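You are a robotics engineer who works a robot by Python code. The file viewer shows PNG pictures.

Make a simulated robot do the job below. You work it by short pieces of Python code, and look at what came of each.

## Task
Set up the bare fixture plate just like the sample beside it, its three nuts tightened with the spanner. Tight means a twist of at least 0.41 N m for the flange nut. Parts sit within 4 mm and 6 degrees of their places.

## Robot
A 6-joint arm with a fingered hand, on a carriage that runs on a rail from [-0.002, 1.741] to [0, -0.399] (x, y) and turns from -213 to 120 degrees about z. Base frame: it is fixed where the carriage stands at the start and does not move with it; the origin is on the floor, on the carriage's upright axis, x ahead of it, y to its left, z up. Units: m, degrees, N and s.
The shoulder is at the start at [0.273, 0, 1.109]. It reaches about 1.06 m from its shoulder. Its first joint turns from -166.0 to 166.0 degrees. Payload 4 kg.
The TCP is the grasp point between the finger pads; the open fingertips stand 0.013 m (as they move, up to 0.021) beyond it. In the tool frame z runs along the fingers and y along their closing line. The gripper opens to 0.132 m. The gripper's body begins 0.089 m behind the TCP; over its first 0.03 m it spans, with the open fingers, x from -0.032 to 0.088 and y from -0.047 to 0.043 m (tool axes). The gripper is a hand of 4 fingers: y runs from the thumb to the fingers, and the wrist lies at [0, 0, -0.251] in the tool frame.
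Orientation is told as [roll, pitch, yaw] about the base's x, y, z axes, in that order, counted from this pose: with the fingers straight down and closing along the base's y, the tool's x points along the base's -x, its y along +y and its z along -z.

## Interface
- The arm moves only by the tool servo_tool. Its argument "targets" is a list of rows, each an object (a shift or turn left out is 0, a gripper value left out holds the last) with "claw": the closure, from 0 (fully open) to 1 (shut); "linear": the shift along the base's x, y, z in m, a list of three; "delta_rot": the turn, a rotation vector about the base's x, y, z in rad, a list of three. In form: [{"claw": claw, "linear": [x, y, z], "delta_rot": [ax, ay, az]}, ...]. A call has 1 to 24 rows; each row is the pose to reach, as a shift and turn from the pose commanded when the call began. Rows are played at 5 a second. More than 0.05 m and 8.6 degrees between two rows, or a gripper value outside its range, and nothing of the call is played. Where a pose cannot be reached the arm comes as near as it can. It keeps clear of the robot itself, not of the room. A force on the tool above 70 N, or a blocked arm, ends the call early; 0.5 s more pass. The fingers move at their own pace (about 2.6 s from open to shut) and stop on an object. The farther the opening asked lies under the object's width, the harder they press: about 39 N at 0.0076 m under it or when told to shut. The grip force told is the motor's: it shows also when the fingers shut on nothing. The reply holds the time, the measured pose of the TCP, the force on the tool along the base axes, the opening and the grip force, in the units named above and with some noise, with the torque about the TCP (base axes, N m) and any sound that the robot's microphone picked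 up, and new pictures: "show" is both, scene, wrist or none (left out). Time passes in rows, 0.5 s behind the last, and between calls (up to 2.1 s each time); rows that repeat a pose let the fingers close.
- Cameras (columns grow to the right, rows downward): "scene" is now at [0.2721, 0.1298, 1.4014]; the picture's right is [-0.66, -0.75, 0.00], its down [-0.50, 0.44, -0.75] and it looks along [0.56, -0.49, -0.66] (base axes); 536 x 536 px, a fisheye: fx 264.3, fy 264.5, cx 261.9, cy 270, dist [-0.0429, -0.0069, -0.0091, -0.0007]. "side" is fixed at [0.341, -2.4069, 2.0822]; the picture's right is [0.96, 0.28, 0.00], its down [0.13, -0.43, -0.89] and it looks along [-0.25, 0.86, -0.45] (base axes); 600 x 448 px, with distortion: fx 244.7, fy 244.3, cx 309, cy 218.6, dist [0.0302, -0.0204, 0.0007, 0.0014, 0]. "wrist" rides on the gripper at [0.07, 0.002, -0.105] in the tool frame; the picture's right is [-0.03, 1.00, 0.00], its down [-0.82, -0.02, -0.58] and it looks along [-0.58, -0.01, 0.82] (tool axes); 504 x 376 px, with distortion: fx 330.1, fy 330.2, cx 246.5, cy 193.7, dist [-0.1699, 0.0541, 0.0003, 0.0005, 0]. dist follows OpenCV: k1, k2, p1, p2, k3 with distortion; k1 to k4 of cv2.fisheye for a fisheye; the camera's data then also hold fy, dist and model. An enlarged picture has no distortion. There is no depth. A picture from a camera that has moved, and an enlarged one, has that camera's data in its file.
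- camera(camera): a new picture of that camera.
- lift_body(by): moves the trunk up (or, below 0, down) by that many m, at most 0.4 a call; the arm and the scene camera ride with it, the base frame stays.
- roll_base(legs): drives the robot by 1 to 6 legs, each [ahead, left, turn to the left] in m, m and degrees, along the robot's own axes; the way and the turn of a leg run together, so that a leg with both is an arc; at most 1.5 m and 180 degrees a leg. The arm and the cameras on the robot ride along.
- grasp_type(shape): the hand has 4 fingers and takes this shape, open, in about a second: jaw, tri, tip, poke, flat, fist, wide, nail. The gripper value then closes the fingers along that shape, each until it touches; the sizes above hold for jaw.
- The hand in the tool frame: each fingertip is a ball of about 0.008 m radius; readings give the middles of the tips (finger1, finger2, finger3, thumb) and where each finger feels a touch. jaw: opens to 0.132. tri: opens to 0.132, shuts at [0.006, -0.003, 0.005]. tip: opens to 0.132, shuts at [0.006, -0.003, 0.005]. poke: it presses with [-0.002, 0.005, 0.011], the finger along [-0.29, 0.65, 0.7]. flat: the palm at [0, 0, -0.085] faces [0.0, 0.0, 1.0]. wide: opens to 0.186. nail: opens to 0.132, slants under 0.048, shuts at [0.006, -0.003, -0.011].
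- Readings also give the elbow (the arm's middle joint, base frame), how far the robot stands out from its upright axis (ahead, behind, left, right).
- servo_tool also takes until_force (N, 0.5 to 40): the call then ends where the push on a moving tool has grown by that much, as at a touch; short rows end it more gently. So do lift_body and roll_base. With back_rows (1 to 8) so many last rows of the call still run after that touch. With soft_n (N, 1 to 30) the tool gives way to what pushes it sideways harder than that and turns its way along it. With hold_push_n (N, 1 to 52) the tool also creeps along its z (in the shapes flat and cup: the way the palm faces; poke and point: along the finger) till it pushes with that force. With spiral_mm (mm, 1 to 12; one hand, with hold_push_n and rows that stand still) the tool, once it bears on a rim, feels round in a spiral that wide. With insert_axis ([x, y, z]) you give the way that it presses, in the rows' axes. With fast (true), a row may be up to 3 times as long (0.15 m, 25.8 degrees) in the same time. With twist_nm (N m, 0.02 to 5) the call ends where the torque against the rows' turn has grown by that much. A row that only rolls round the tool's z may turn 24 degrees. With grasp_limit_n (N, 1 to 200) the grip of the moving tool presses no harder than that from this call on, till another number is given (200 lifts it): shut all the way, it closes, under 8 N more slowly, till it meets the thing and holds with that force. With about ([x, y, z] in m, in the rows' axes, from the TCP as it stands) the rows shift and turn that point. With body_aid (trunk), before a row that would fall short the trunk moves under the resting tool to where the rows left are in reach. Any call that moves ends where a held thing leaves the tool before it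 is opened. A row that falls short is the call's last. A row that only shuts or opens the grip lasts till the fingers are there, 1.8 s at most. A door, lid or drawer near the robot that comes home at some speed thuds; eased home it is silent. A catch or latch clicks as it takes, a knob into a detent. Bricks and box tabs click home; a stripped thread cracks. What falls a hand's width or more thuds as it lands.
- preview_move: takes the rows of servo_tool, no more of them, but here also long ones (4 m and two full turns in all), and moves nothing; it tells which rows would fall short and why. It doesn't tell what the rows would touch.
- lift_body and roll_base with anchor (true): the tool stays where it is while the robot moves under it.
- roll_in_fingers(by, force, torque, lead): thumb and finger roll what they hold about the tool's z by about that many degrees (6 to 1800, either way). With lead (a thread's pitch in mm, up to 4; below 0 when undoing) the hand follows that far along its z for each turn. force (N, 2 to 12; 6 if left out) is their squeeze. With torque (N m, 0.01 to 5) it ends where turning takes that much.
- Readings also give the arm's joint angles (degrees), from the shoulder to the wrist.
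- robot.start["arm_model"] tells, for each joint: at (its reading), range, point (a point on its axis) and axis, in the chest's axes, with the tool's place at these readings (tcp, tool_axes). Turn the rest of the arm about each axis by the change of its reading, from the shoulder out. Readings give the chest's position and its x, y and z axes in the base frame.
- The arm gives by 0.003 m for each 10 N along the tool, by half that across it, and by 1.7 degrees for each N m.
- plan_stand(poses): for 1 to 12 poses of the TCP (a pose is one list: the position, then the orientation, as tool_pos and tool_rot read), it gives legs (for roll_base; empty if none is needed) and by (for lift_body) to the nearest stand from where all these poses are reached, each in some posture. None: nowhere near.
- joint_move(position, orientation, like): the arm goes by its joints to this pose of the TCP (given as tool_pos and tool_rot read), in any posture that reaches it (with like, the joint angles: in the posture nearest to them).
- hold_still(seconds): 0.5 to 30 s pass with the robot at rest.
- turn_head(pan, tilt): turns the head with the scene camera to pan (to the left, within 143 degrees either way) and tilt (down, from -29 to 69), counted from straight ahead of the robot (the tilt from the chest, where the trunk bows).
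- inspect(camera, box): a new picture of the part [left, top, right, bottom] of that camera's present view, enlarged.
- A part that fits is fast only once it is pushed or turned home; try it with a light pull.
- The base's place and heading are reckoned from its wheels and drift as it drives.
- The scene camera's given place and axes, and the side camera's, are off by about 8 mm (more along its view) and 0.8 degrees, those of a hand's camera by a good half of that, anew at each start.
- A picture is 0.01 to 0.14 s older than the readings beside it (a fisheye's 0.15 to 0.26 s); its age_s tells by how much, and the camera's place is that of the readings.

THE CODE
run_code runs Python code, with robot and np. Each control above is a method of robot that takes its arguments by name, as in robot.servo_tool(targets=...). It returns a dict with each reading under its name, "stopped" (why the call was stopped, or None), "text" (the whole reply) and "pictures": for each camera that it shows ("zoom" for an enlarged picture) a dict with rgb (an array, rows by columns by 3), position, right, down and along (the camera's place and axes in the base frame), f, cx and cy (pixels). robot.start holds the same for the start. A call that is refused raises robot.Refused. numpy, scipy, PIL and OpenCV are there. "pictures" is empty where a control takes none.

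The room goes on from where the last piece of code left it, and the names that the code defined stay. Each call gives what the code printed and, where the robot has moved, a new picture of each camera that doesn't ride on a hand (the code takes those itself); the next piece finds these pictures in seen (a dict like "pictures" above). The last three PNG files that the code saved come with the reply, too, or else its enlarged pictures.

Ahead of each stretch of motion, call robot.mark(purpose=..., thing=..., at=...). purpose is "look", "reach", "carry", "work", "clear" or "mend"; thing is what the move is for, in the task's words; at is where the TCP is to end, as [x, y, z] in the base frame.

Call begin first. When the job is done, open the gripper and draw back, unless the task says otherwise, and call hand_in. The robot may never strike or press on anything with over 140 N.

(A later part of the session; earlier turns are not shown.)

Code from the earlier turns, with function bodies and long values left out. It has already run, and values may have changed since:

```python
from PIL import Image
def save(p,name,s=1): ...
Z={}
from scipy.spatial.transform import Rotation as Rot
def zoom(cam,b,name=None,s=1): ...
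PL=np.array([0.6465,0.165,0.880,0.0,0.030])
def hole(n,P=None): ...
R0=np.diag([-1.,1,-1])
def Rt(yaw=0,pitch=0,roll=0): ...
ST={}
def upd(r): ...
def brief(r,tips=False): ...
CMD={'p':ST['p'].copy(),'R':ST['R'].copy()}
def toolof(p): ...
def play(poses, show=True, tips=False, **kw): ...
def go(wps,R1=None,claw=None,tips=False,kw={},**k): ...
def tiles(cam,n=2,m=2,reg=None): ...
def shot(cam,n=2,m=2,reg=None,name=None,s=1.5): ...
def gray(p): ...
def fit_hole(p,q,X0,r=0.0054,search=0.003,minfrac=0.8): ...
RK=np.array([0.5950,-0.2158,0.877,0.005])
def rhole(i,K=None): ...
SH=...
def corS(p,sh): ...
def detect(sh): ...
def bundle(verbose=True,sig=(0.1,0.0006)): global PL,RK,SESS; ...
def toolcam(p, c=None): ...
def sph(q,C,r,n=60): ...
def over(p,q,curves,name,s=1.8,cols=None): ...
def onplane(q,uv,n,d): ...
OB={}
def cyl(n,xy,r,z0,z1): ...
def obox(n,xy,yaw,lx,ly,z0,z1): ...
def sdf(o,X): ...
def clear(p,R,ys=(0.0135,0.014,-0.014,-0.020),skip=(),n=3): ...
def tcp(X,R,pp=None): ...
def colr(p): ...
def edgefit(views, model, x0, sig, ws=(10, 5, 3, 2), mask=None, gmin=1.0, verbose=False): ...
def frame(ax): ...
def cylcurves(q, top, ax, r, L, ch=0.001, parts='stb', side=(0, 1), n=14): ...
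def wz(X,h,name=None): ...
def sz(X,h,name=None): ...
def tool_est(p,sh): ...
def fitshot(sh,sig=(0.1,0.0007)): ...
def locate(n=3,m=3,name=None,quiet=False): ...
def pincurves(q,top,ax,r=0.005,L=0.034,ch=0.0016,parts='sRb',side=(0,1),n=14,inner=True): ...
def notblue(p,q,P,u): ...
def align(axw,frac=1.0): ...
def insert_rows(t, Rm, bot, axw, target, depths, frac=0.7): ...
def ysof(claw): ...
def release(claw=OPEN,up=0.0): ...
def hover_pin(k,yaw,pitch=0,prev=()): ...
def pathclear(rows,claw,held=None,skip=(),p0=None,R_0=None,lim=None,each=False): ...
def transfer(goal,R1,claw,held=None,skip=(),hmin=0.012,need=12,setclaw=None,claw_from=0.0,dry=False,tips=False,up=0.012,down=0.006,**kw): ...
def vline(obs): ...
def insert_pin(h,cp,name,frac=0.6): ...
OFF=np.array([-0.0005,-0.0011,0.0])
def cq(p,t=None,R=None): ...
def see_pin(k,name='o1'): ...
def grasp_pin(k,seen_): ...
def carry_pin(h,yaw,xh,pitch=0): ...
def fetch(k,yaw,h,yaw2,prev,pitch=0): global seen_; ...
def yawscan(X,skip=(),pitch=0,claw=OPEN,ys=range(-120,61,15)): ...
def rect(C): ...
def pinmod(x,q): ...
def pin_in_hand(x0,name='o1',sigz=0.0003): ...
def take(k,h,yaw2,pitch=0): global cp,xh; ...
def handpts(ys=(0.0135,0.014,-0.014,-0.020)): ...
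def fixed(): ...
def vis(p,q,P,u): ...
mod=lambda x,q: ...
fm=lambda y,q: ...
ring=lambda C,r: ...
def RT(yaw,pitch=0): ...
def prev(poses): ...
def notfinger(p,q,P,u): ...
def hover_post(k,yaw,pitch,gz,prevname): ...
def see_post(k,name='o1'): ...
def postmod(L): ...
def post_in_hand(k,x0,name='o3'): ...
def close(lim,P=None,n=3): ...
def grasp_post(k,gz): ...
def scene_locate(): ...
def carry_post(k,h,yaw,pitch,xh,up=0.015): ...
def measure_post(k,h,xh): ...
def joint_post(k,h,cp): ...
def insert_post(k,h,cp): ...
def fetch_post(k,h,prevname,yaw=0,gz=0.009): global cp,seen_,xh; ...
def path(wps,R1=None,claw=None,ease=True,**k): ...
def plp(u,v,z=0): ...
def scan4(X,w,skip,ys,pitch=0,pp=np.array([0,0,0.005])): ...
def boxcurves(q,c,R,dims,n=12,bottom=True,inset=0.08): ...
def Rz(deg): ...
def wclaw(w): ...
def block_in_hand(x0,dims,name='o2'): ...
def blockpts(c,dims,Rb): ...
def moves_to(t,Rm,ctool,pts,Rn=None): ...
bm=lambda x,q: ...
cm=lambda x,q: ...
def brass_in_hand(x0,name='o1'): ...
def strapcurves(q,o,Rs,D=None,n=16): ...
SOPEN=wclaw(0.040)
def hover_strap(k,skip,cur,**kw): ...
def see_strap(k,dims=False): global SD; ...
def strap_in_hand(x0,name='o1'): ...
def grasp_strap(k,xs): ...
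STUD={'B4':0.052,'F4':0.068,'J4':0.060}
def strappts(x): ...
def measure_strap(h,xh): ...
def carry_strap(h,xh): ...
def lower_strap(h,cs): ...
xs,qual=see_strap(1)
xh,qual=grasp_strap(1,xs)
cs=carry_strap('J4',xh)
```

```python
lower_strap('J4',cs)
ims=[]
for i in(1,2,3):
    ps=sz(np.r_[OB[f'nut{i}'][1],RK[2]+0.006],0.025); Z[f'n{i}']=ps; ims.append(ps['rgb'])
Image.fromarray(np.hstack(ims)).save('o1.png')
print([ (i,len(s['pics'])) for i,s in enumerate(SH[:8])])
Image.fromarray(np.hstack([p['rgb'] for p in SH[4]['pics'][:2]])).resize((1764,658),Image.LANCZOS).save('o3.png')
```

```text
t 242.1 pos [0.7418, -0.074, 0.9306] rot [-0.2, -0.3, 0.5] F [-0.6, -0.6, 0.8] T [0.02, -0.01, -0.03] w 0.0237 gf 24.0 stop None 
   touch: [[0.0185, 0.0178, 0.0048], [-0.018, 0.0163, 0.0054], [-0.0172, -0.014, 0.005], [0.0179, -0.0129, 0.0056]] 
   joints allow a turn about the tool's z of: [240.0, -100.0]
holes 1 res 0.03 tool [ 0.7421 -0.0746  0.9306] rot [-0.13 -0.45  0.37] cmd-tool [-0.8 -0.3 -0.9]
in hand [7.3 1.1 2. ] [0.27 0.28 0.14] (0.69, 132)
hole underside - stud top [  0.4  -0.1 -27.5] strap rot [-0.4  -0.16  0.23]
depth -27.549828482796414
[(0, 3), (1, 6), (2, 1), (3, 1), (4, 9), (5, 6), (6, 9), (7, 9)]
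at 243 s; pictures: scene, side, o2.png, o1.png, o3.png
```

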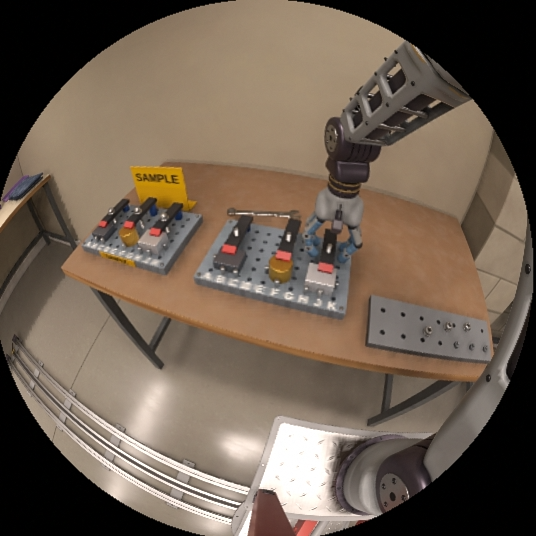

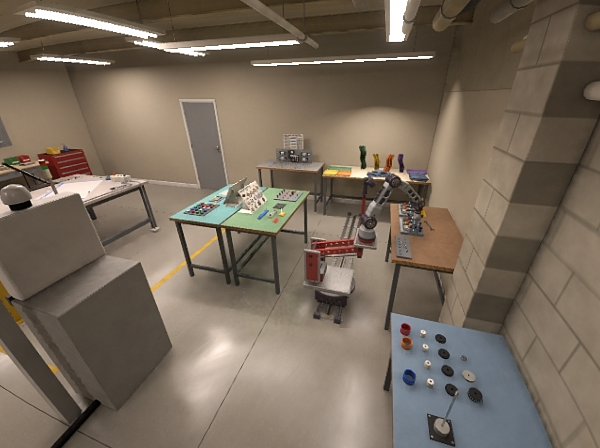

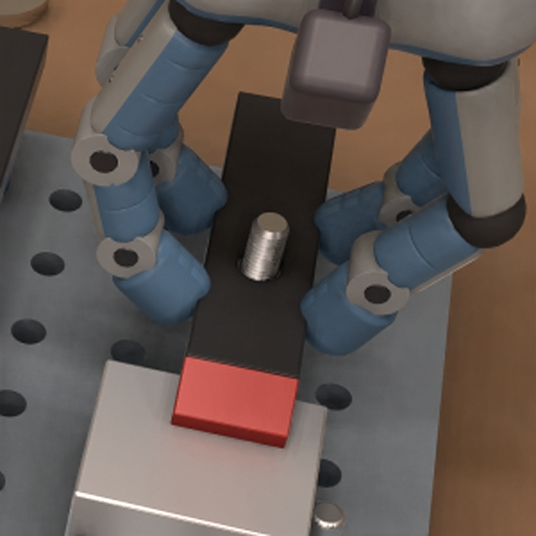

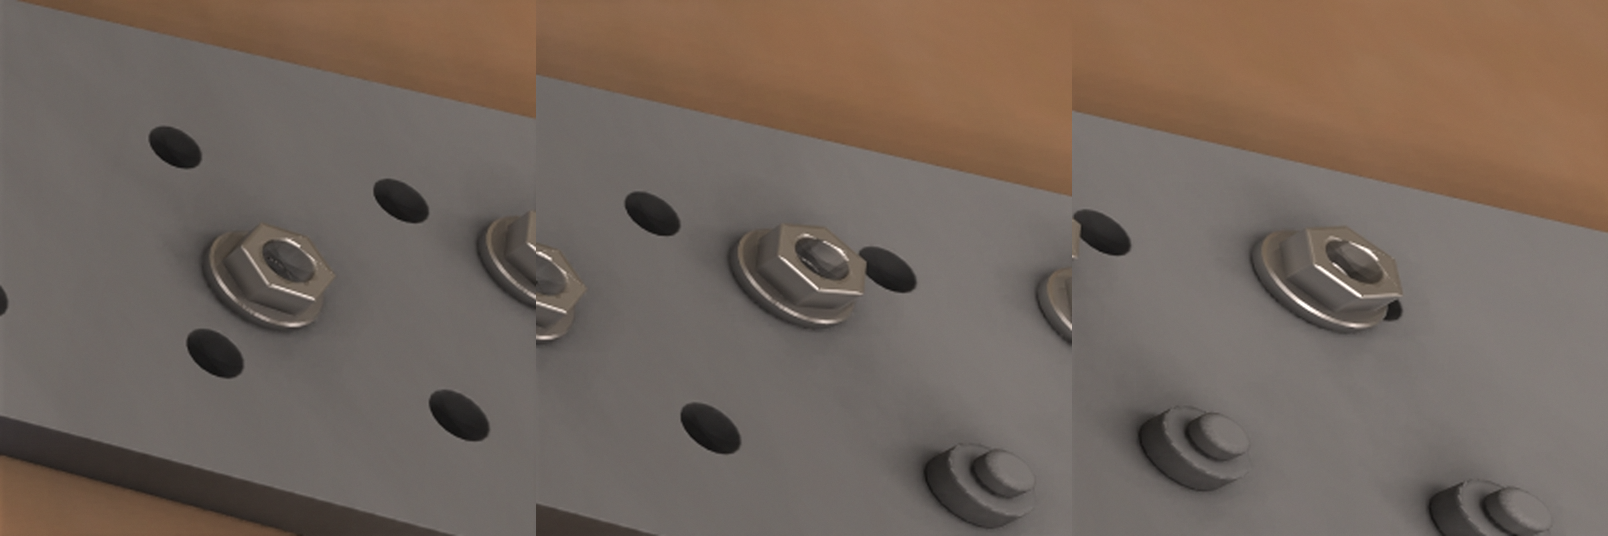

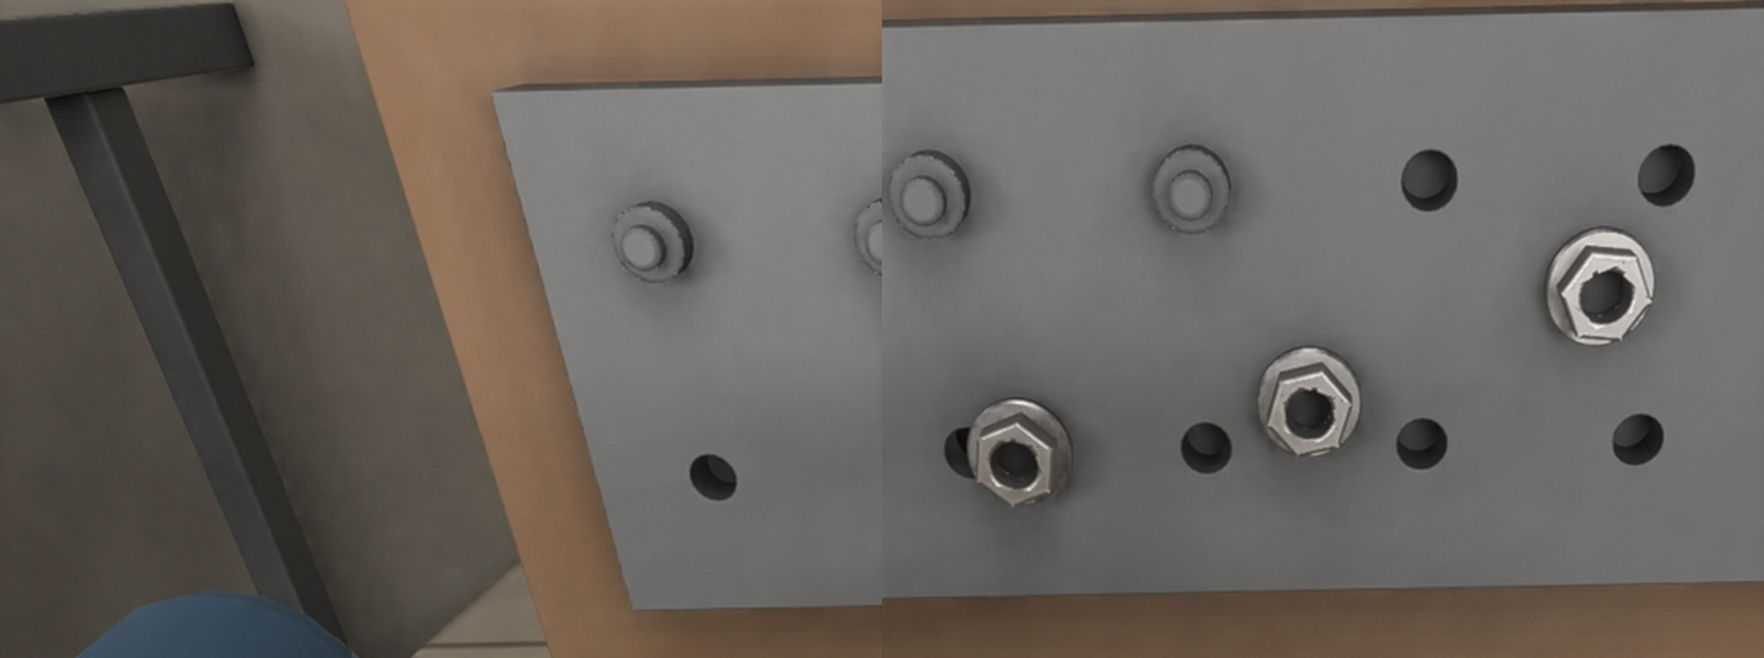

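```python
ND=np.array([0.017,0.012,0.0125,0.0025,0.005])  # across flats, height, flange r, flange t, bore r
def nutcurves(q,o,Rn,D=None,n=6,flange=True):
    af,H,fr,ft,br=ND if D is None else D; cs=[]; cam=Rn.T@(q['position']-o); rc=af/np.sqrt(3)
    V=np.array([[rc*np.cos(a),rc*np.sin(a),H] for a in np.radians(30+60*np.arange(7))])  # flats face +x
    for i in range(6): cs.append(o+np.linspace(V[i],V[i+1],n+2)[1:-1]@Rn.T)
    a=np.linspace(0,2*np.pi,25); cs.append(o+np.c_[br*np.cos(a),br*np.sin(a),H+0*a]@Rn.T)
    if flange:
        az=np.arctan2(cam[1],cam[0]); a=az+np.linspace(-1.45,1.45,19); cs.append(o+np.c_[fr*np.cos(a),fr*np.sin(a),0.0005+0*a]@Rn.T)
    return cs
shs=scene_locate(); NUT={}; ims=[]
pw=SH[4]['pics'][1]; qw=corS(pw,SH[4]); c6=corS(Z['c6'],SH[1])
for i in(1,2,3):
    ps=Z[f'n{i}']; qs=corS(ps,shs); best=None
    nm=lambda x,q: nutcurves(q,np.array([x[0],x[1],RK[2]+x[8]]),Rz(x[2]),x[3:8])
    for a0 in range(-30,30,10):
        x,qual=edgefit([(ps,qs),(pw,qw),(Z['c6'],c6)],nm,np.r_[OB[f'nut{i}'][1],a0,ND,0],[.003,.003,10,.0005,.002,.001,.001,.0005,.0005],ws=(10,6,4,2))
        if best is None or qual[0]*qual[1]>best[1][0]*best[1][1]: best=(x,qual)
    x,qual=best; print(i,x[:3],x[3:]*1e3,qual); NUT[i]=x[:3]; ims.append(over(ps,qs,nm(x,qs),None,1.0))
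Image.fromarray(np.hstack(ims)).save('o1.png')
ps=sz(hole('B4')+[0,0,0.04],0.02); save(ps,'o2.png',1.5)
```

```text
1 [ 0.6158 -0.3312 -6.1167] [16.4825  9.5815 11.273   2.5     5.4647  2.2195] (0.87, 214)
2 [  0.6389  -0.3947 -48.1017] [16.4033  9.3486 11.472   2.5     5.4197  2.5189] (0.84, 216)
3 [  0.6489  -0.4615 -38.11  ] [17.0927  9.3045 11.8236  2.5     5.3375  2.8921] (0.89, 216)
at 243 s; pictures: o1.png, o2.png
```

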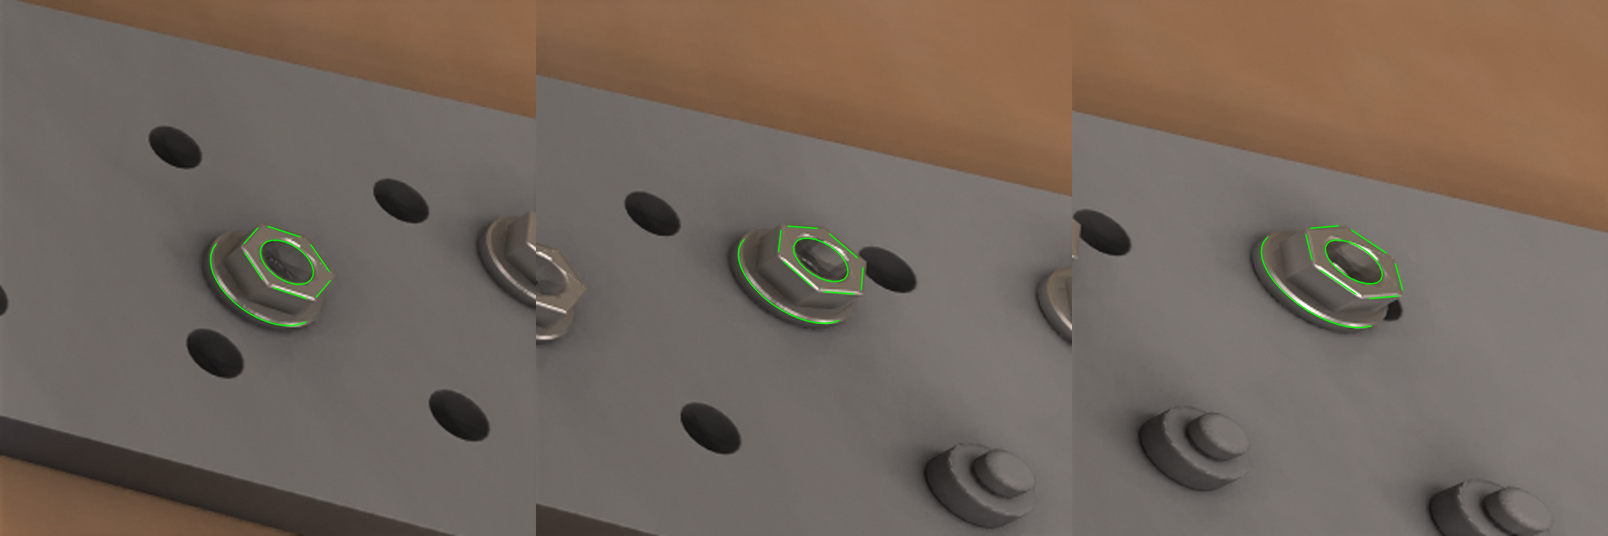

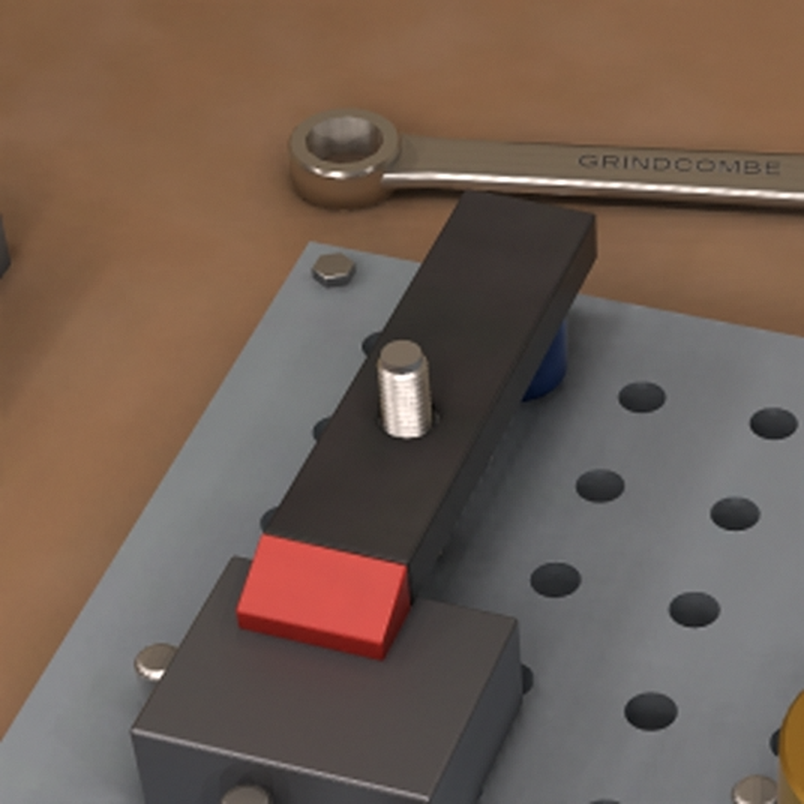

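```python
ND=np.array([0.0168,0.012,0.012,0.0025,0.0054])
for i in(1,2,3): cyl(f'nut{i}',NUT[i],0.012,RK[2],RK[2]+0.012)
for j in(4,5,6): cyl(f'rackpost{j}',rhole((j,0)),0.009,RK[2],RK[2]+0.013)
NOPEN=wclaw(0.028); PP=np.array([0.0183,0,0.005])
for i,ys_ in((1,(24,-36)),(2,(42,-18)),(3,(52,-8,-68))): yawscan(np.r_[NUT[i][:2],RK[2]+0.0103],(f'nut{i}','rack'),claw=NOPEN,ys=ys_)
R=RT(NUT[1][2]+30); g=np.r_[NUT[1][:2],RK[2]+0.0103]
robot.mark(purpose='reach',thing='flange nut',at=list(tcp(g,R)))
transfer(tcp(g+[0,0,0.04],R)+OFF,R,SOPEN,up=0.024,tips=True)
print(clear(CMD['p'],R,ysof(0)))
brief(upd(robot.grasp_type(shape='tip')),True)
def see_nut(i,name='o1'):
    p=wz(np.r_[NUT[i][:2],RK[2]+0.008],0.024); q=cq(p)
    nm=lambda x,q: nutcurves(q,np.array([x[0],x[1],x[3]]),Rz(x[2]),n=8); best=None
    for d in([0,0],[.001,0],[-.001,0],[0,.001],[0,-.001]):
        x,qual=edgefit([(p,q)],nm,np.r_[NUT[i][:2]+d,NUT[i][2],RK[2]],[.003,.003,5,.0003],ws=(16,8,4,2),mask=notfinger)
        if best is None or qual[0]*qual[1]>best[1][0]*best[1][1]: best=(x,qual)
    x,qual=best; print('nut',x,qual,NUT[i]); over(p,q,nm(x,q),name,1.5); return x,qual
xn,qual=see_nut(1)
```

```text
[(24, 14.8, 'nut2'), (-36, 0.9, 'nut2')]
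[(42, 12.3, 'nut1'), (-18, 9.7, 'nut3')]
[(52, 2.3, 'nut2'), (-8, 16.9, 'nut2'), (-68, 8.3, 'rackpost5')]
transfer h 0.042 rows 13 clear [(3.4, 'strapJ4'), (14.9, 'studJ4'), (15.7, 'alu')]
t 246.2 pos [0.632, -0.325, 0.9334] rot [0.1, -0.2, 23.9] F [-0.7, -0.5, -0.6] T [0.01, 0.01, 0.01] w 0.0413 gf 0.0 stop None
   tips [[0.0177, 0.0293, 0.0056], [-0.0187, 0.028, 0.0048], [-0.018, -0.029, 0.0054], [0.0177, -0.0287, 0.0056]] joints [9.4, 3.5, 0.0, 137.3, 0.1, 39.0, -123.4] 
   joints allow a turn about the tool's z of: [290.0, -50.0]
[(30.3, 'nut2'), (42.3, 'rack'), (48.7, 'rackpost4')]
t 247.1 pos [0.6321, -0.3249, 0.9335] rot [0.0, -0.2, 23.9] F [0.6, 0.1, 0.4] T [-0.01, -0.04, -0.02] w 0.1246 gf 0.1 stop None
   tips [[0.0182, 0.0728, 0.0064], [-0.0176, 0.0726, 0.0062], [-0.0178, -0.0743, 0.0054], [0.0178, -0.0735, 0.0065]] joints [9.4, 3.5, 0.0, 137.3, 0.0, 39.0, -123.3]
nut [ 0.616  -0.3304 -5.7707  0.877 ] (0.67, 79) [ 0.6158 -0.3312 -6.1167]
at 247 s; pictures: scene, side, o1.png
```

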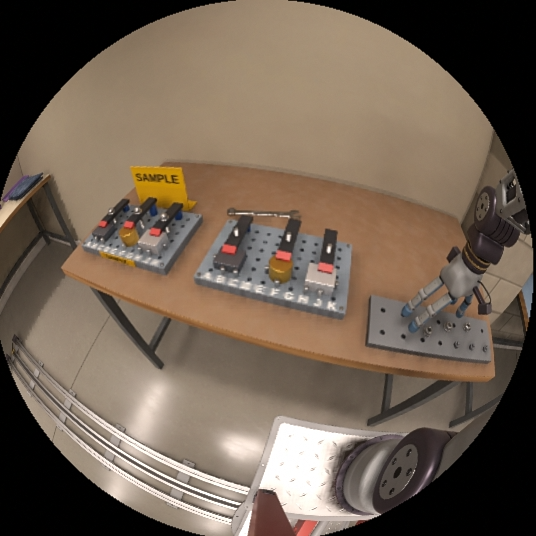

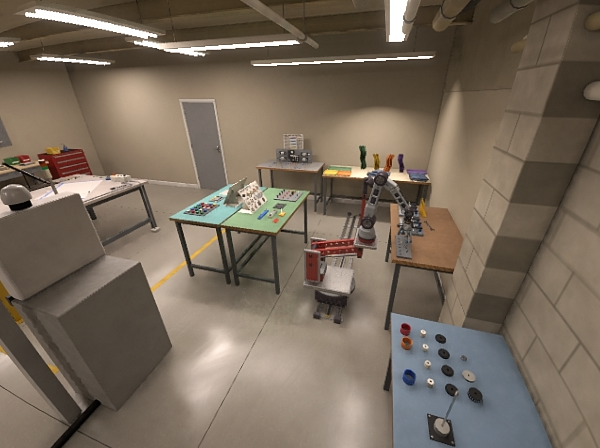

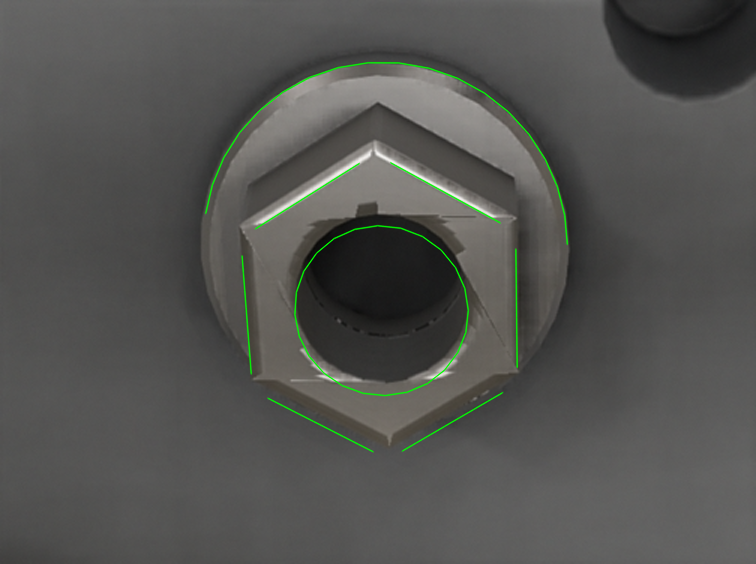

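```python
ND=np.array([0.017,0.012,0.0121,0.0025,0.0055])
def nutcurves(q,o,Rn,D=None,n=6,flange=True,bore=True):
    af,H,fr,ft,br=ND if D is None else D; cs=[]; cam=Rn.T@(q['position']-o); rc=af/np.sqrt(3)
    V=np.array([[rc*np.cos(a),rc*np.sin(a),H-0.0006] for a in np.radians(30+60*np.arange(7))])
    for i in range(6): cs.append(o+np.linspace(V[i],V[i+1],n+2)[1:-1]@Rn.T)
    if bore: a=np.linspace(0,2*np.pi,37); cs.append(o+np.c_[br*np.cos(a),br*np.sin(a),H+0*a]@Rn.T)
    if flange:
        az=np.arctan2(cam[1],cam[0]); a=az+np.linspace(-1.6,1.6,19); cs.append(o+np.c_[fr*np.cos(a),fr*np.sin(a),0.0005+0*a]@Rn.T)
    return cs
def see_nut(i,name='o1'):
    p=wz(np.r_[NUT[i][:2],RK[2]+0.008],0.024); q=cq(p)
    nm=lambda x,q: nutcurves(q,np.array([x[0],x[1],x[3]]),Rz(x[2]),n=8); best=None
    for d in[(a,b) for a in(-.0014,-.0007,0,.0007,.0014) for b in(-.001,0,.001)]:
        x,qual=edgefit([(p,q)],nm,np.r_[NUT[i][:2]+d,NUT[i][2],RK[2]],[.003,.003,5,.0003],ws=(8,4,2),mask=notfinger)
        if best is None or qual[0]*qual[1]>best[1][0]*best[1][1]: best=(x,qual)
    x,qual=best; print('nut',x,qual,NUT[i]); over(p,q,nm(x,q),name,1.5); return x,qual
xn,qual=see_nut(1)
```

```text
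nut [ 0.6155 -0.3307 -5.5835  0.877 ] (0.67, 96) [ 0.6158 -0.3312 -6.1167]
at 247 s; pictures: o1.png
```

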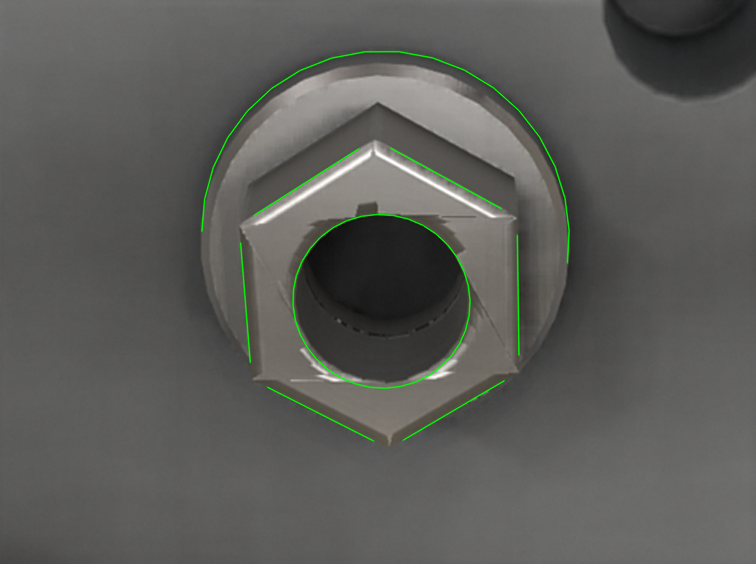

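```python
def nut_in_hand(x0,name='o2'):
    p=zoom('wrist',[185,80,305,180]); q=toolcam(p); best=None
    nm=lambda x,q: nutcurves(q,x[:3],Rot.from_rotvec(np.radians(x[3:6])).as_matrix()@R0@Rz(90),n=8)
    for d in[(a,b) for a in(-.001,0,.001) for b in(-.001,0,.001)]:
        x,qual=edgefit([(p,q)],nm,np.array(x0)+[d[0],d[1],0,0,0,0],[.002,.002,.0004,3,4,5],ws=(10,5,3,2),mask=notblue)
        if best is None or qual[0]*qual[1]>best[1][0]*best[1][1]: best=(x,qual)
    x,qual=best; print('nut in hand',(x[:3]*1e3).round(1),x[3:].round(1),qual); over(p,q,nm(x,q),name,1.5); return x,qual
R=RT(xn[2]+30); P1=tcp(np.r_[xn[:2],RK[2]+0.0102],R)+OFF
zs=np.r_[np.linspace(0.038,0.016,10),0.012,0.008,0.004,0.0015,0,0]
P0=CMD['p'].copy()
rows=[(np.r_[P0[:2]+(P1-P0)[:2]*min(1,(i+1)/6),P1[2]+z],R,NOPEN) for i,z in enumerate(zs)]
r=play(rows,tips=True,until_force=4)
xh,qual=nut_in_hand([0.0183,0,0.0152,0,0,0],'o1')
e=xh[:2]-[0.0183,0]; P1=CMD['p']+(CMD['R']@np.r_[e,0] if qual[0]>0.55 and np.linalg.norm(e)>0.0005 else 0)
close(7,P1)
xh,qual=nut_in_hand([0.0183,0,0.0152,0,0,0],'o2')
sz(np.r_[xn[:2],RK[2]+0.012],0.035,'o3')
```

```text
t 250.6 pos [0.6325, -0.3235, 0.8926] rot [-0.1, -0.2, 24.4] F [-0.4, 0.3, -0.1] T [0.0, 0.01, 0.02] w 0.027 gf 0.1 stop None
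   tips [[0.0173, 0.0211, 0.0052], [-0.0183, 0.0222, 0.0056], [-0.018, -0.0217, 0.0049], [0.0177, -0.0221, 0.006]] joints [9.2, 8.5, 0.0, 139.8, 0.1, 31.5, -123.7] 
   joints allow a turn about the tool's z of: [290.0, -50.0]
nut in hand [18.4 -0.2 16.3] [0.4 3.1 0.6] (0.84, 94)
t 252.1 pos [0.6326, -0.3237, 0.8927] rot [-0.1, -0.2, 24.4] F [0.0, 0.0, 1.7] T [0.02, 0.0, 0.0] w 0.0092 gf 5.1 stop None
   tips [[0.018, 0.0172, 0.0049], [-0.0175, 0.0074, 0.0062], [-0.0179, -0.0066, 0.0058], [0.0183, -0.0152, 0.0054]] joints [9.3, 8.5, 0.0, 139.8, 0.0, 31.5, -123.7] 
   mean force: [-0.04, -0.33, 0.8] 
   touch: [[0.0168, 0.0133, 0.0111], -, -, [0.0182, -0.0094, 0.0088]] 
   joints allow a turn about the tool's z of: [290.0, -50.0]
nut in hand [18.2  0.4 16.4] [ 0.9  3.4 -0. ] (0.94, 82)
at 252 s; pictures: scene, side, o1.png, o2.png, o3.png
```

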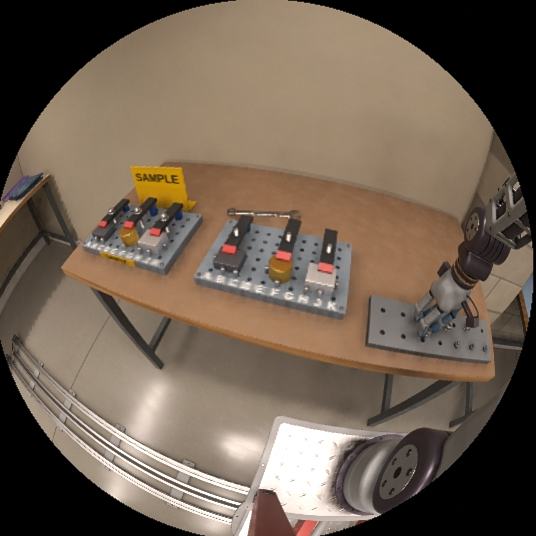

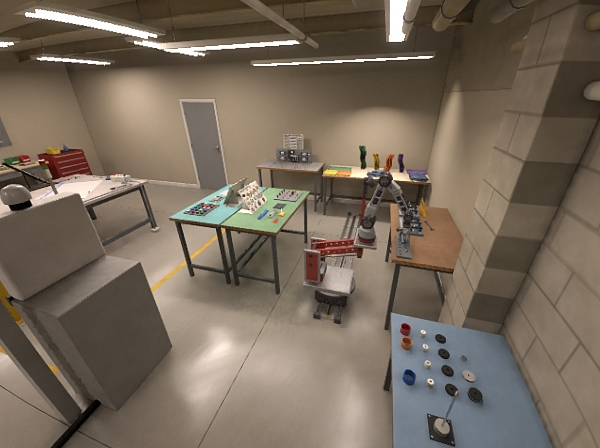

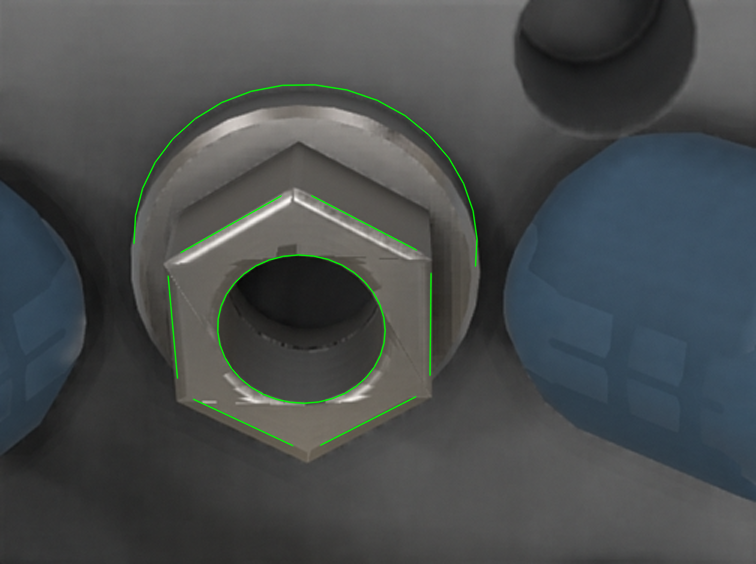

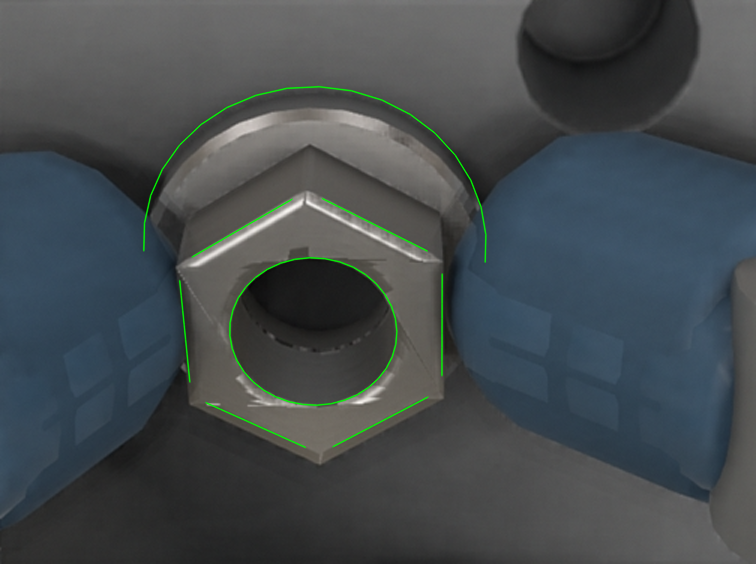

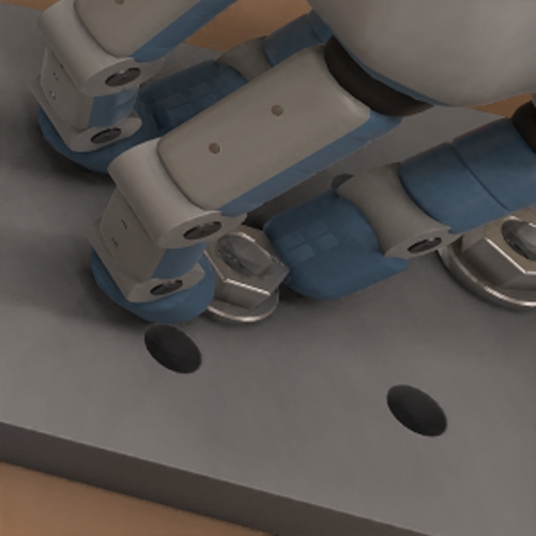

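```python
brief(upd(robot.hold_still(seconds=0.5)),True)
xh,qual=nut_in_hand([0.0183,0,0.0162,0,0,0],'o2')
```

```text
t 252.6 pos [0.6325, -0.3236, 0.8929] rot [0.0, -0.1, 24.4] F [0.0, -0.8, 1.8] T [0.04, 0.03, 0.04] w 0.0092 gf 6.8 stop None
   tips [[0.0185, 0.0154, 0.0042], [-0.0183, 0.0059, 0.004], [-0.0177, -0.0051, 0.0049], [0.0183, -0.0125, 0.005]] joints [9.3, 8.5, 0.0, 139.7, 0.1, 31.6, -123.7] 
   mean force: [-0.16, -0.07, 2.28] 
   touch: [[0.0171, 0.0116, 0.0089], -, -, [0.018, -0.0074, 0.0062]]
nut in hand [18.   0.4 16.7] [ 1.4  3.1 -0.1] (0.95, 73)
at 253 s; pictures: scene, side, o2.png
```

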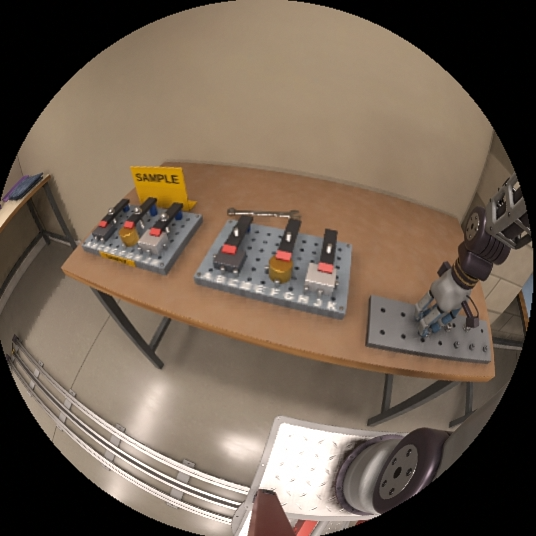

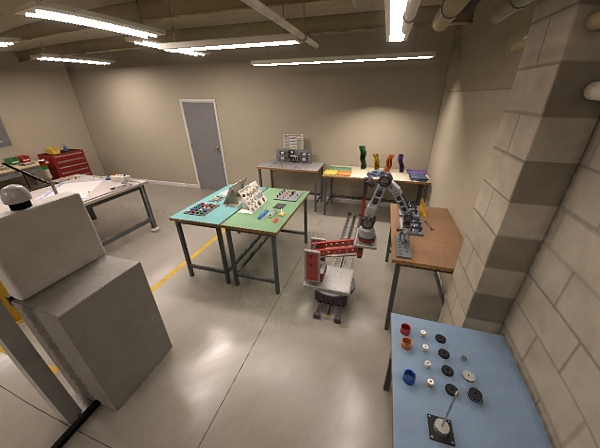

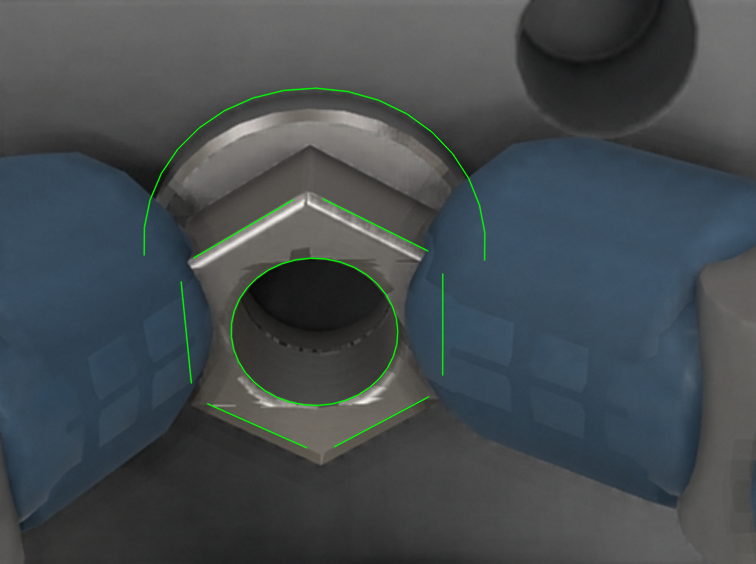

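```python
p=Z['_n']=zoom('wrist',[185,80,305,180]); q=toolcam(p)
FL=np.array([0.0121,0.0020,0.0114,0.0028])
def nutcurves(q,o,Rn,D=None,n=6,flange=True,bore=True,F=None):
    af,H,fr,ft,br=ND if D is None else D; F=FL if F is None else F; cs=[]; cam=Rn.T@(q['position']-o); rc=af/np.sqrt(3)
    V=np.array([[rc*np.cos(a),rc*np.sin(a),H-0.0006] for a in np.radians(30+60*np.arange(7))])
    for i in range(6): cs.append(o+np.linspace(V[i],V[i+1],n+2)[1:-1]@Rn.T)
    if bore: a=np.linspace(0,2*np.pi,37); cs.append(o+np.c_[br*np.cos(a),br*np.sin(a),H+0*a]@Rn.T)
    if flange:
        az=np.arctan2(cam[1],cam[0]); a=az+np.linspace(-1.6,1.6,25)
        for r_,z_ in(F[:2],F[2:]): cs.append(o+np.c_[r_*np.cos(a),r_*np.sin(a),z_+0*a]@Rn.T)
    return cs
nm=lambda x,q: nutcurves(q,x[:3],Rot.from_rotvec([0,0,np.radians(x[3])]).as_matrix()@R0@Rz(90),n=8,F=x[4:8])
x,qual=edgefit([(p,q)],nm,np.r_[0.0176,0.0006,0.0163,0,0.0121,0.0022,0.0114,0.003],[.001,.001,.0002,3,.0001,.001,.0001,.001],ws=(5,3,2),mask=notblue); print(x*1e3,qual); FL=x[4:8].copy()
over(p,q,nm(x,q),'o1',1.5)
robot.mark(purpose='carry',thing='flange nut',at=list(tcp(hole('J4')+[0,0,0.06+0.011],RT(60))))
P0=CMD['p'].copy(); play([(P0+[0,0,z],CMD['R'],None) for z in(0.003,0.008,0.012)],tips=True)
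xh,qual=nut_in_hand([0.018,0.0004,0.0167,0,0,0],'o2')
```

```text
[  17.3943    0.703    16.1731 -243.3275   12.1558    3.2616   11.5178    1.3881] (0.7, 91)
t 253.6 pos [0.6323, -0.3238, 0.9053] rot [-0.1, -0.2, 24.4] F [0.9, -0.9, -0.4] T [0.03, -0.01, -0.03] w 0.0093 gf 6.7 stop None
   tips [[0.0188, 0.0155, 0.0057], [-0.0183, 0.0059, 0.004], [-0.0173, -0.0052, 0.0045], [0.0181, -0.0138, 0.0039]] joints [9.3, 6.9, 0.0, 139.2, 0.1, 33.7, -123.7] 
   touch: [[0.0181, 0.0102, 0.0059], -, -, [0.0179, -0.0079, 0.0062]] 
   joints allow a turn about the tool's z of: [290.0, -50.0]
nut in hand [19.4  0.6 15. ] [ 2.2  5.7 -1.1] (0.76, 86)
at 254 s; pictures: scene, side, o1.png, o2.png
```

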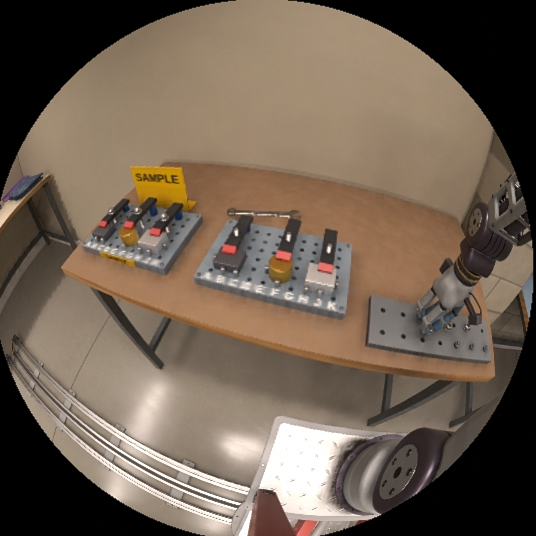

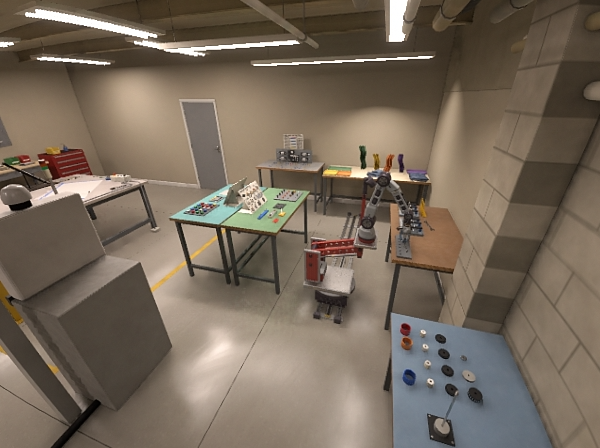

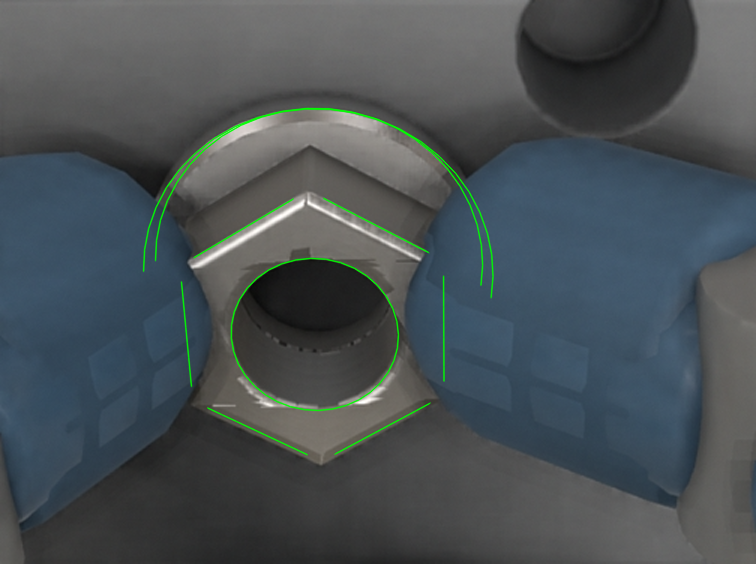

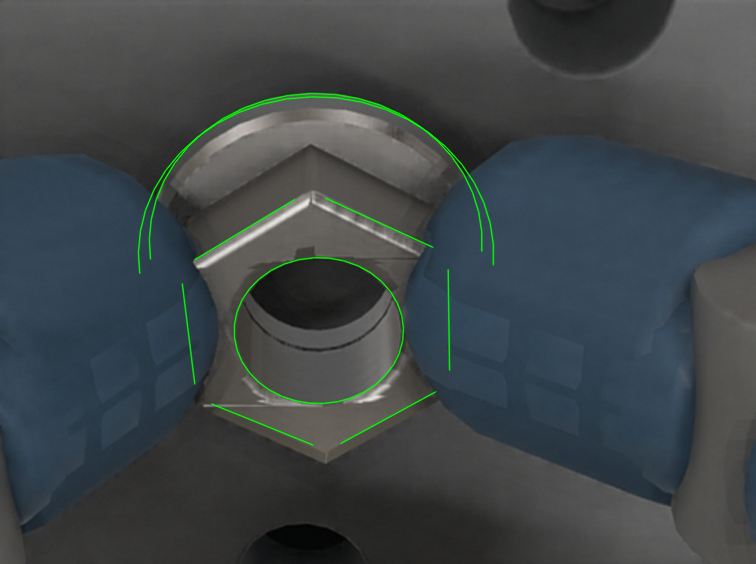

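```python
def nutcurves(q,o,Rn,D=None,n=6,flange=True,bore=True):
    af,H,fr,ft,br=ND if D is None else D; cs=[]; cam=Rn.T@(q['position']-o); rc=af/np.sqrt(3)
    V=np.array([[rc*np.cos(a),rc*np.sin(a),H-0.0006] for a in np.radians(30+60*np.arange(7))])
    for i in range(6): cs.append(o+np.linspace(V[i],V[i+1],n+2)[1:-1]@Rn.T)
    if bore: a=np.linspace(0,2*np.pi,37); cs.append(o+np.c_[0.0054*np.cos(a),0.0054*np.sin(a),H+0*a]@Rn.T)
    if flange:
        az=np.arctan2(cam[1],cam[0]); a=az+np.linspace(-1.6,1.6,25); cs.append(o+np.c_[0.01215*np.cos(a),0.01215*np.sin(a),0.0032+0*a]@Rn.T)
    return cs
def nut_in_hand(x0,name='o2'):
    p=zoom('wrist',[185,80,305,180]); q=toolcam(p); best=None
    nm=lambda x,q: nutcurves(q,x[:3],Rot.from_rotvec(np.radians(x[3:6])).as_matrix()@R0@Rz(90),n=8)
    for d in[(a,b) for a in(-.0006,0,.0006) for b in(-.0006,0,.0006)]:
        x,qual=edgefit([(p,q)],nm,np.r_[np.array(x0[:3])+[d[0],d[1],0],0,0,x0[5]],[.001,.001,.00008,0.5,0.7,4],ws=(5,3,2),mask=notblue)
        if best is None or qual[0]*qual[1]>best[1][0]*best[1][1]: best=(x,qual)
    x,qual=best; print('nut in hand',(x[:3]*1e3).round(1),x[3:].round(1),qual); over(p,q,nm(x,q),name,1.5); return x,qual
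xh,qual=nut_in_hand([0.0175,0.0008,0.0163,0,0,0],'o1'); OB.pop('nut1')
def carry_nut(h,yaw,xh):
    R=RT(yaw); X=hole(h)+[0,0,STUD[h]+0.005]
    held=np.array([np.r_[xh[:3]+[0.009*np.cos(a),0.009*np.sin(a),-0.003],0.003] for a in np.arange(10)*np.pi/5]+[np.r_[xh[:3]-[0,0,0.003],0.003]])
    rows=transfer(X-R@xh[:3]+OFF,R,wclaw(0.012),held=held,up=0.004,down=0.005,vmax=0.036,acc=0.008,need=11,dry=True)
    tx=prev([(a,b) for a,b,_ in rows[-24:]]); assert 'every row' in tx,tx
    play(rows,tips=True)
    return measure_nut(h,xh)
def measure_nut(h,xh):
    sh,t,Rm=locate(); xh,qual=nut_in_hand(xh)
    print('nut base - stud top',((t+Rm@xh[:3]-hole(h)-[0,0,STUD[h]])*1e3).round(1))
    shs=scene_locate(); ps=sz(hole(h)+[0,0,STUD[h]+0.005],0.03); qs=corS(ps,shs)
    over(ps,qs,nutcurves(qs,t+Rm@xh[:3],Rm@Rot.from_rotvec(np.radians(xh[3:6])).as_matrix()@R0@Rz(90))+cylcurves(qs,hole(h)+[0,0,STUD[h]],[0,0,1],0.005,0.016),'o3',1.5)
    return t,Rm,xh,len(sh['obs']),qual
cn=carry_nut('J4',45,xh)
```

```text
nut in hand [17.3  0.7 16.2] [ 1.2 -0.7 -0.3] (0.7, 74)
transfer h 0.012 rows 15 clear [(5.0, 'studJ4'), (12.8, 'rack'), (21.0, 'strapJ4')]
t 256.7 pos [0.747, -0.0614, 0.9674] rot [0.0, -0.3, 45.0] F [-0.1, -0.1, 0.0] T [0.02, -0.02, -0.02] w 0.0093 gf 7.0 stop None
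   tips [[0.0188, 0.0155, 0.0057], [-0.0183, 0.0059, 0.004], [-0.0173, -0.0052, 0.0045], [0.0181, -0.0138, 0.0039]] joints [-24.9, 18.3, 0.0, 110.2, 0.2, 51.3, -110.2] 
   touch: [[0.0177, 0.0099, 0.0058], -, -, [0.0177, -0.0083, 0.0071]] 
   joints allow a turn about the tool's z of: [280.0, -60.0]
holes 6 res 0.27 tool [ 0.7473 -0.0621  0.9656] rot [ 0.11 -0.4  45.  ] cmd-tool [-0.6 -0.8 -0.3]
nut in hand [17.2  0.9 16.2] [ 0.1 -1.2 -0.9] (0.68, 73)
nut base - stud top [ 0.1 -0.   5.3]
at 257 s; pictures: scene, side, o1.png, o2.png, o3.png
```

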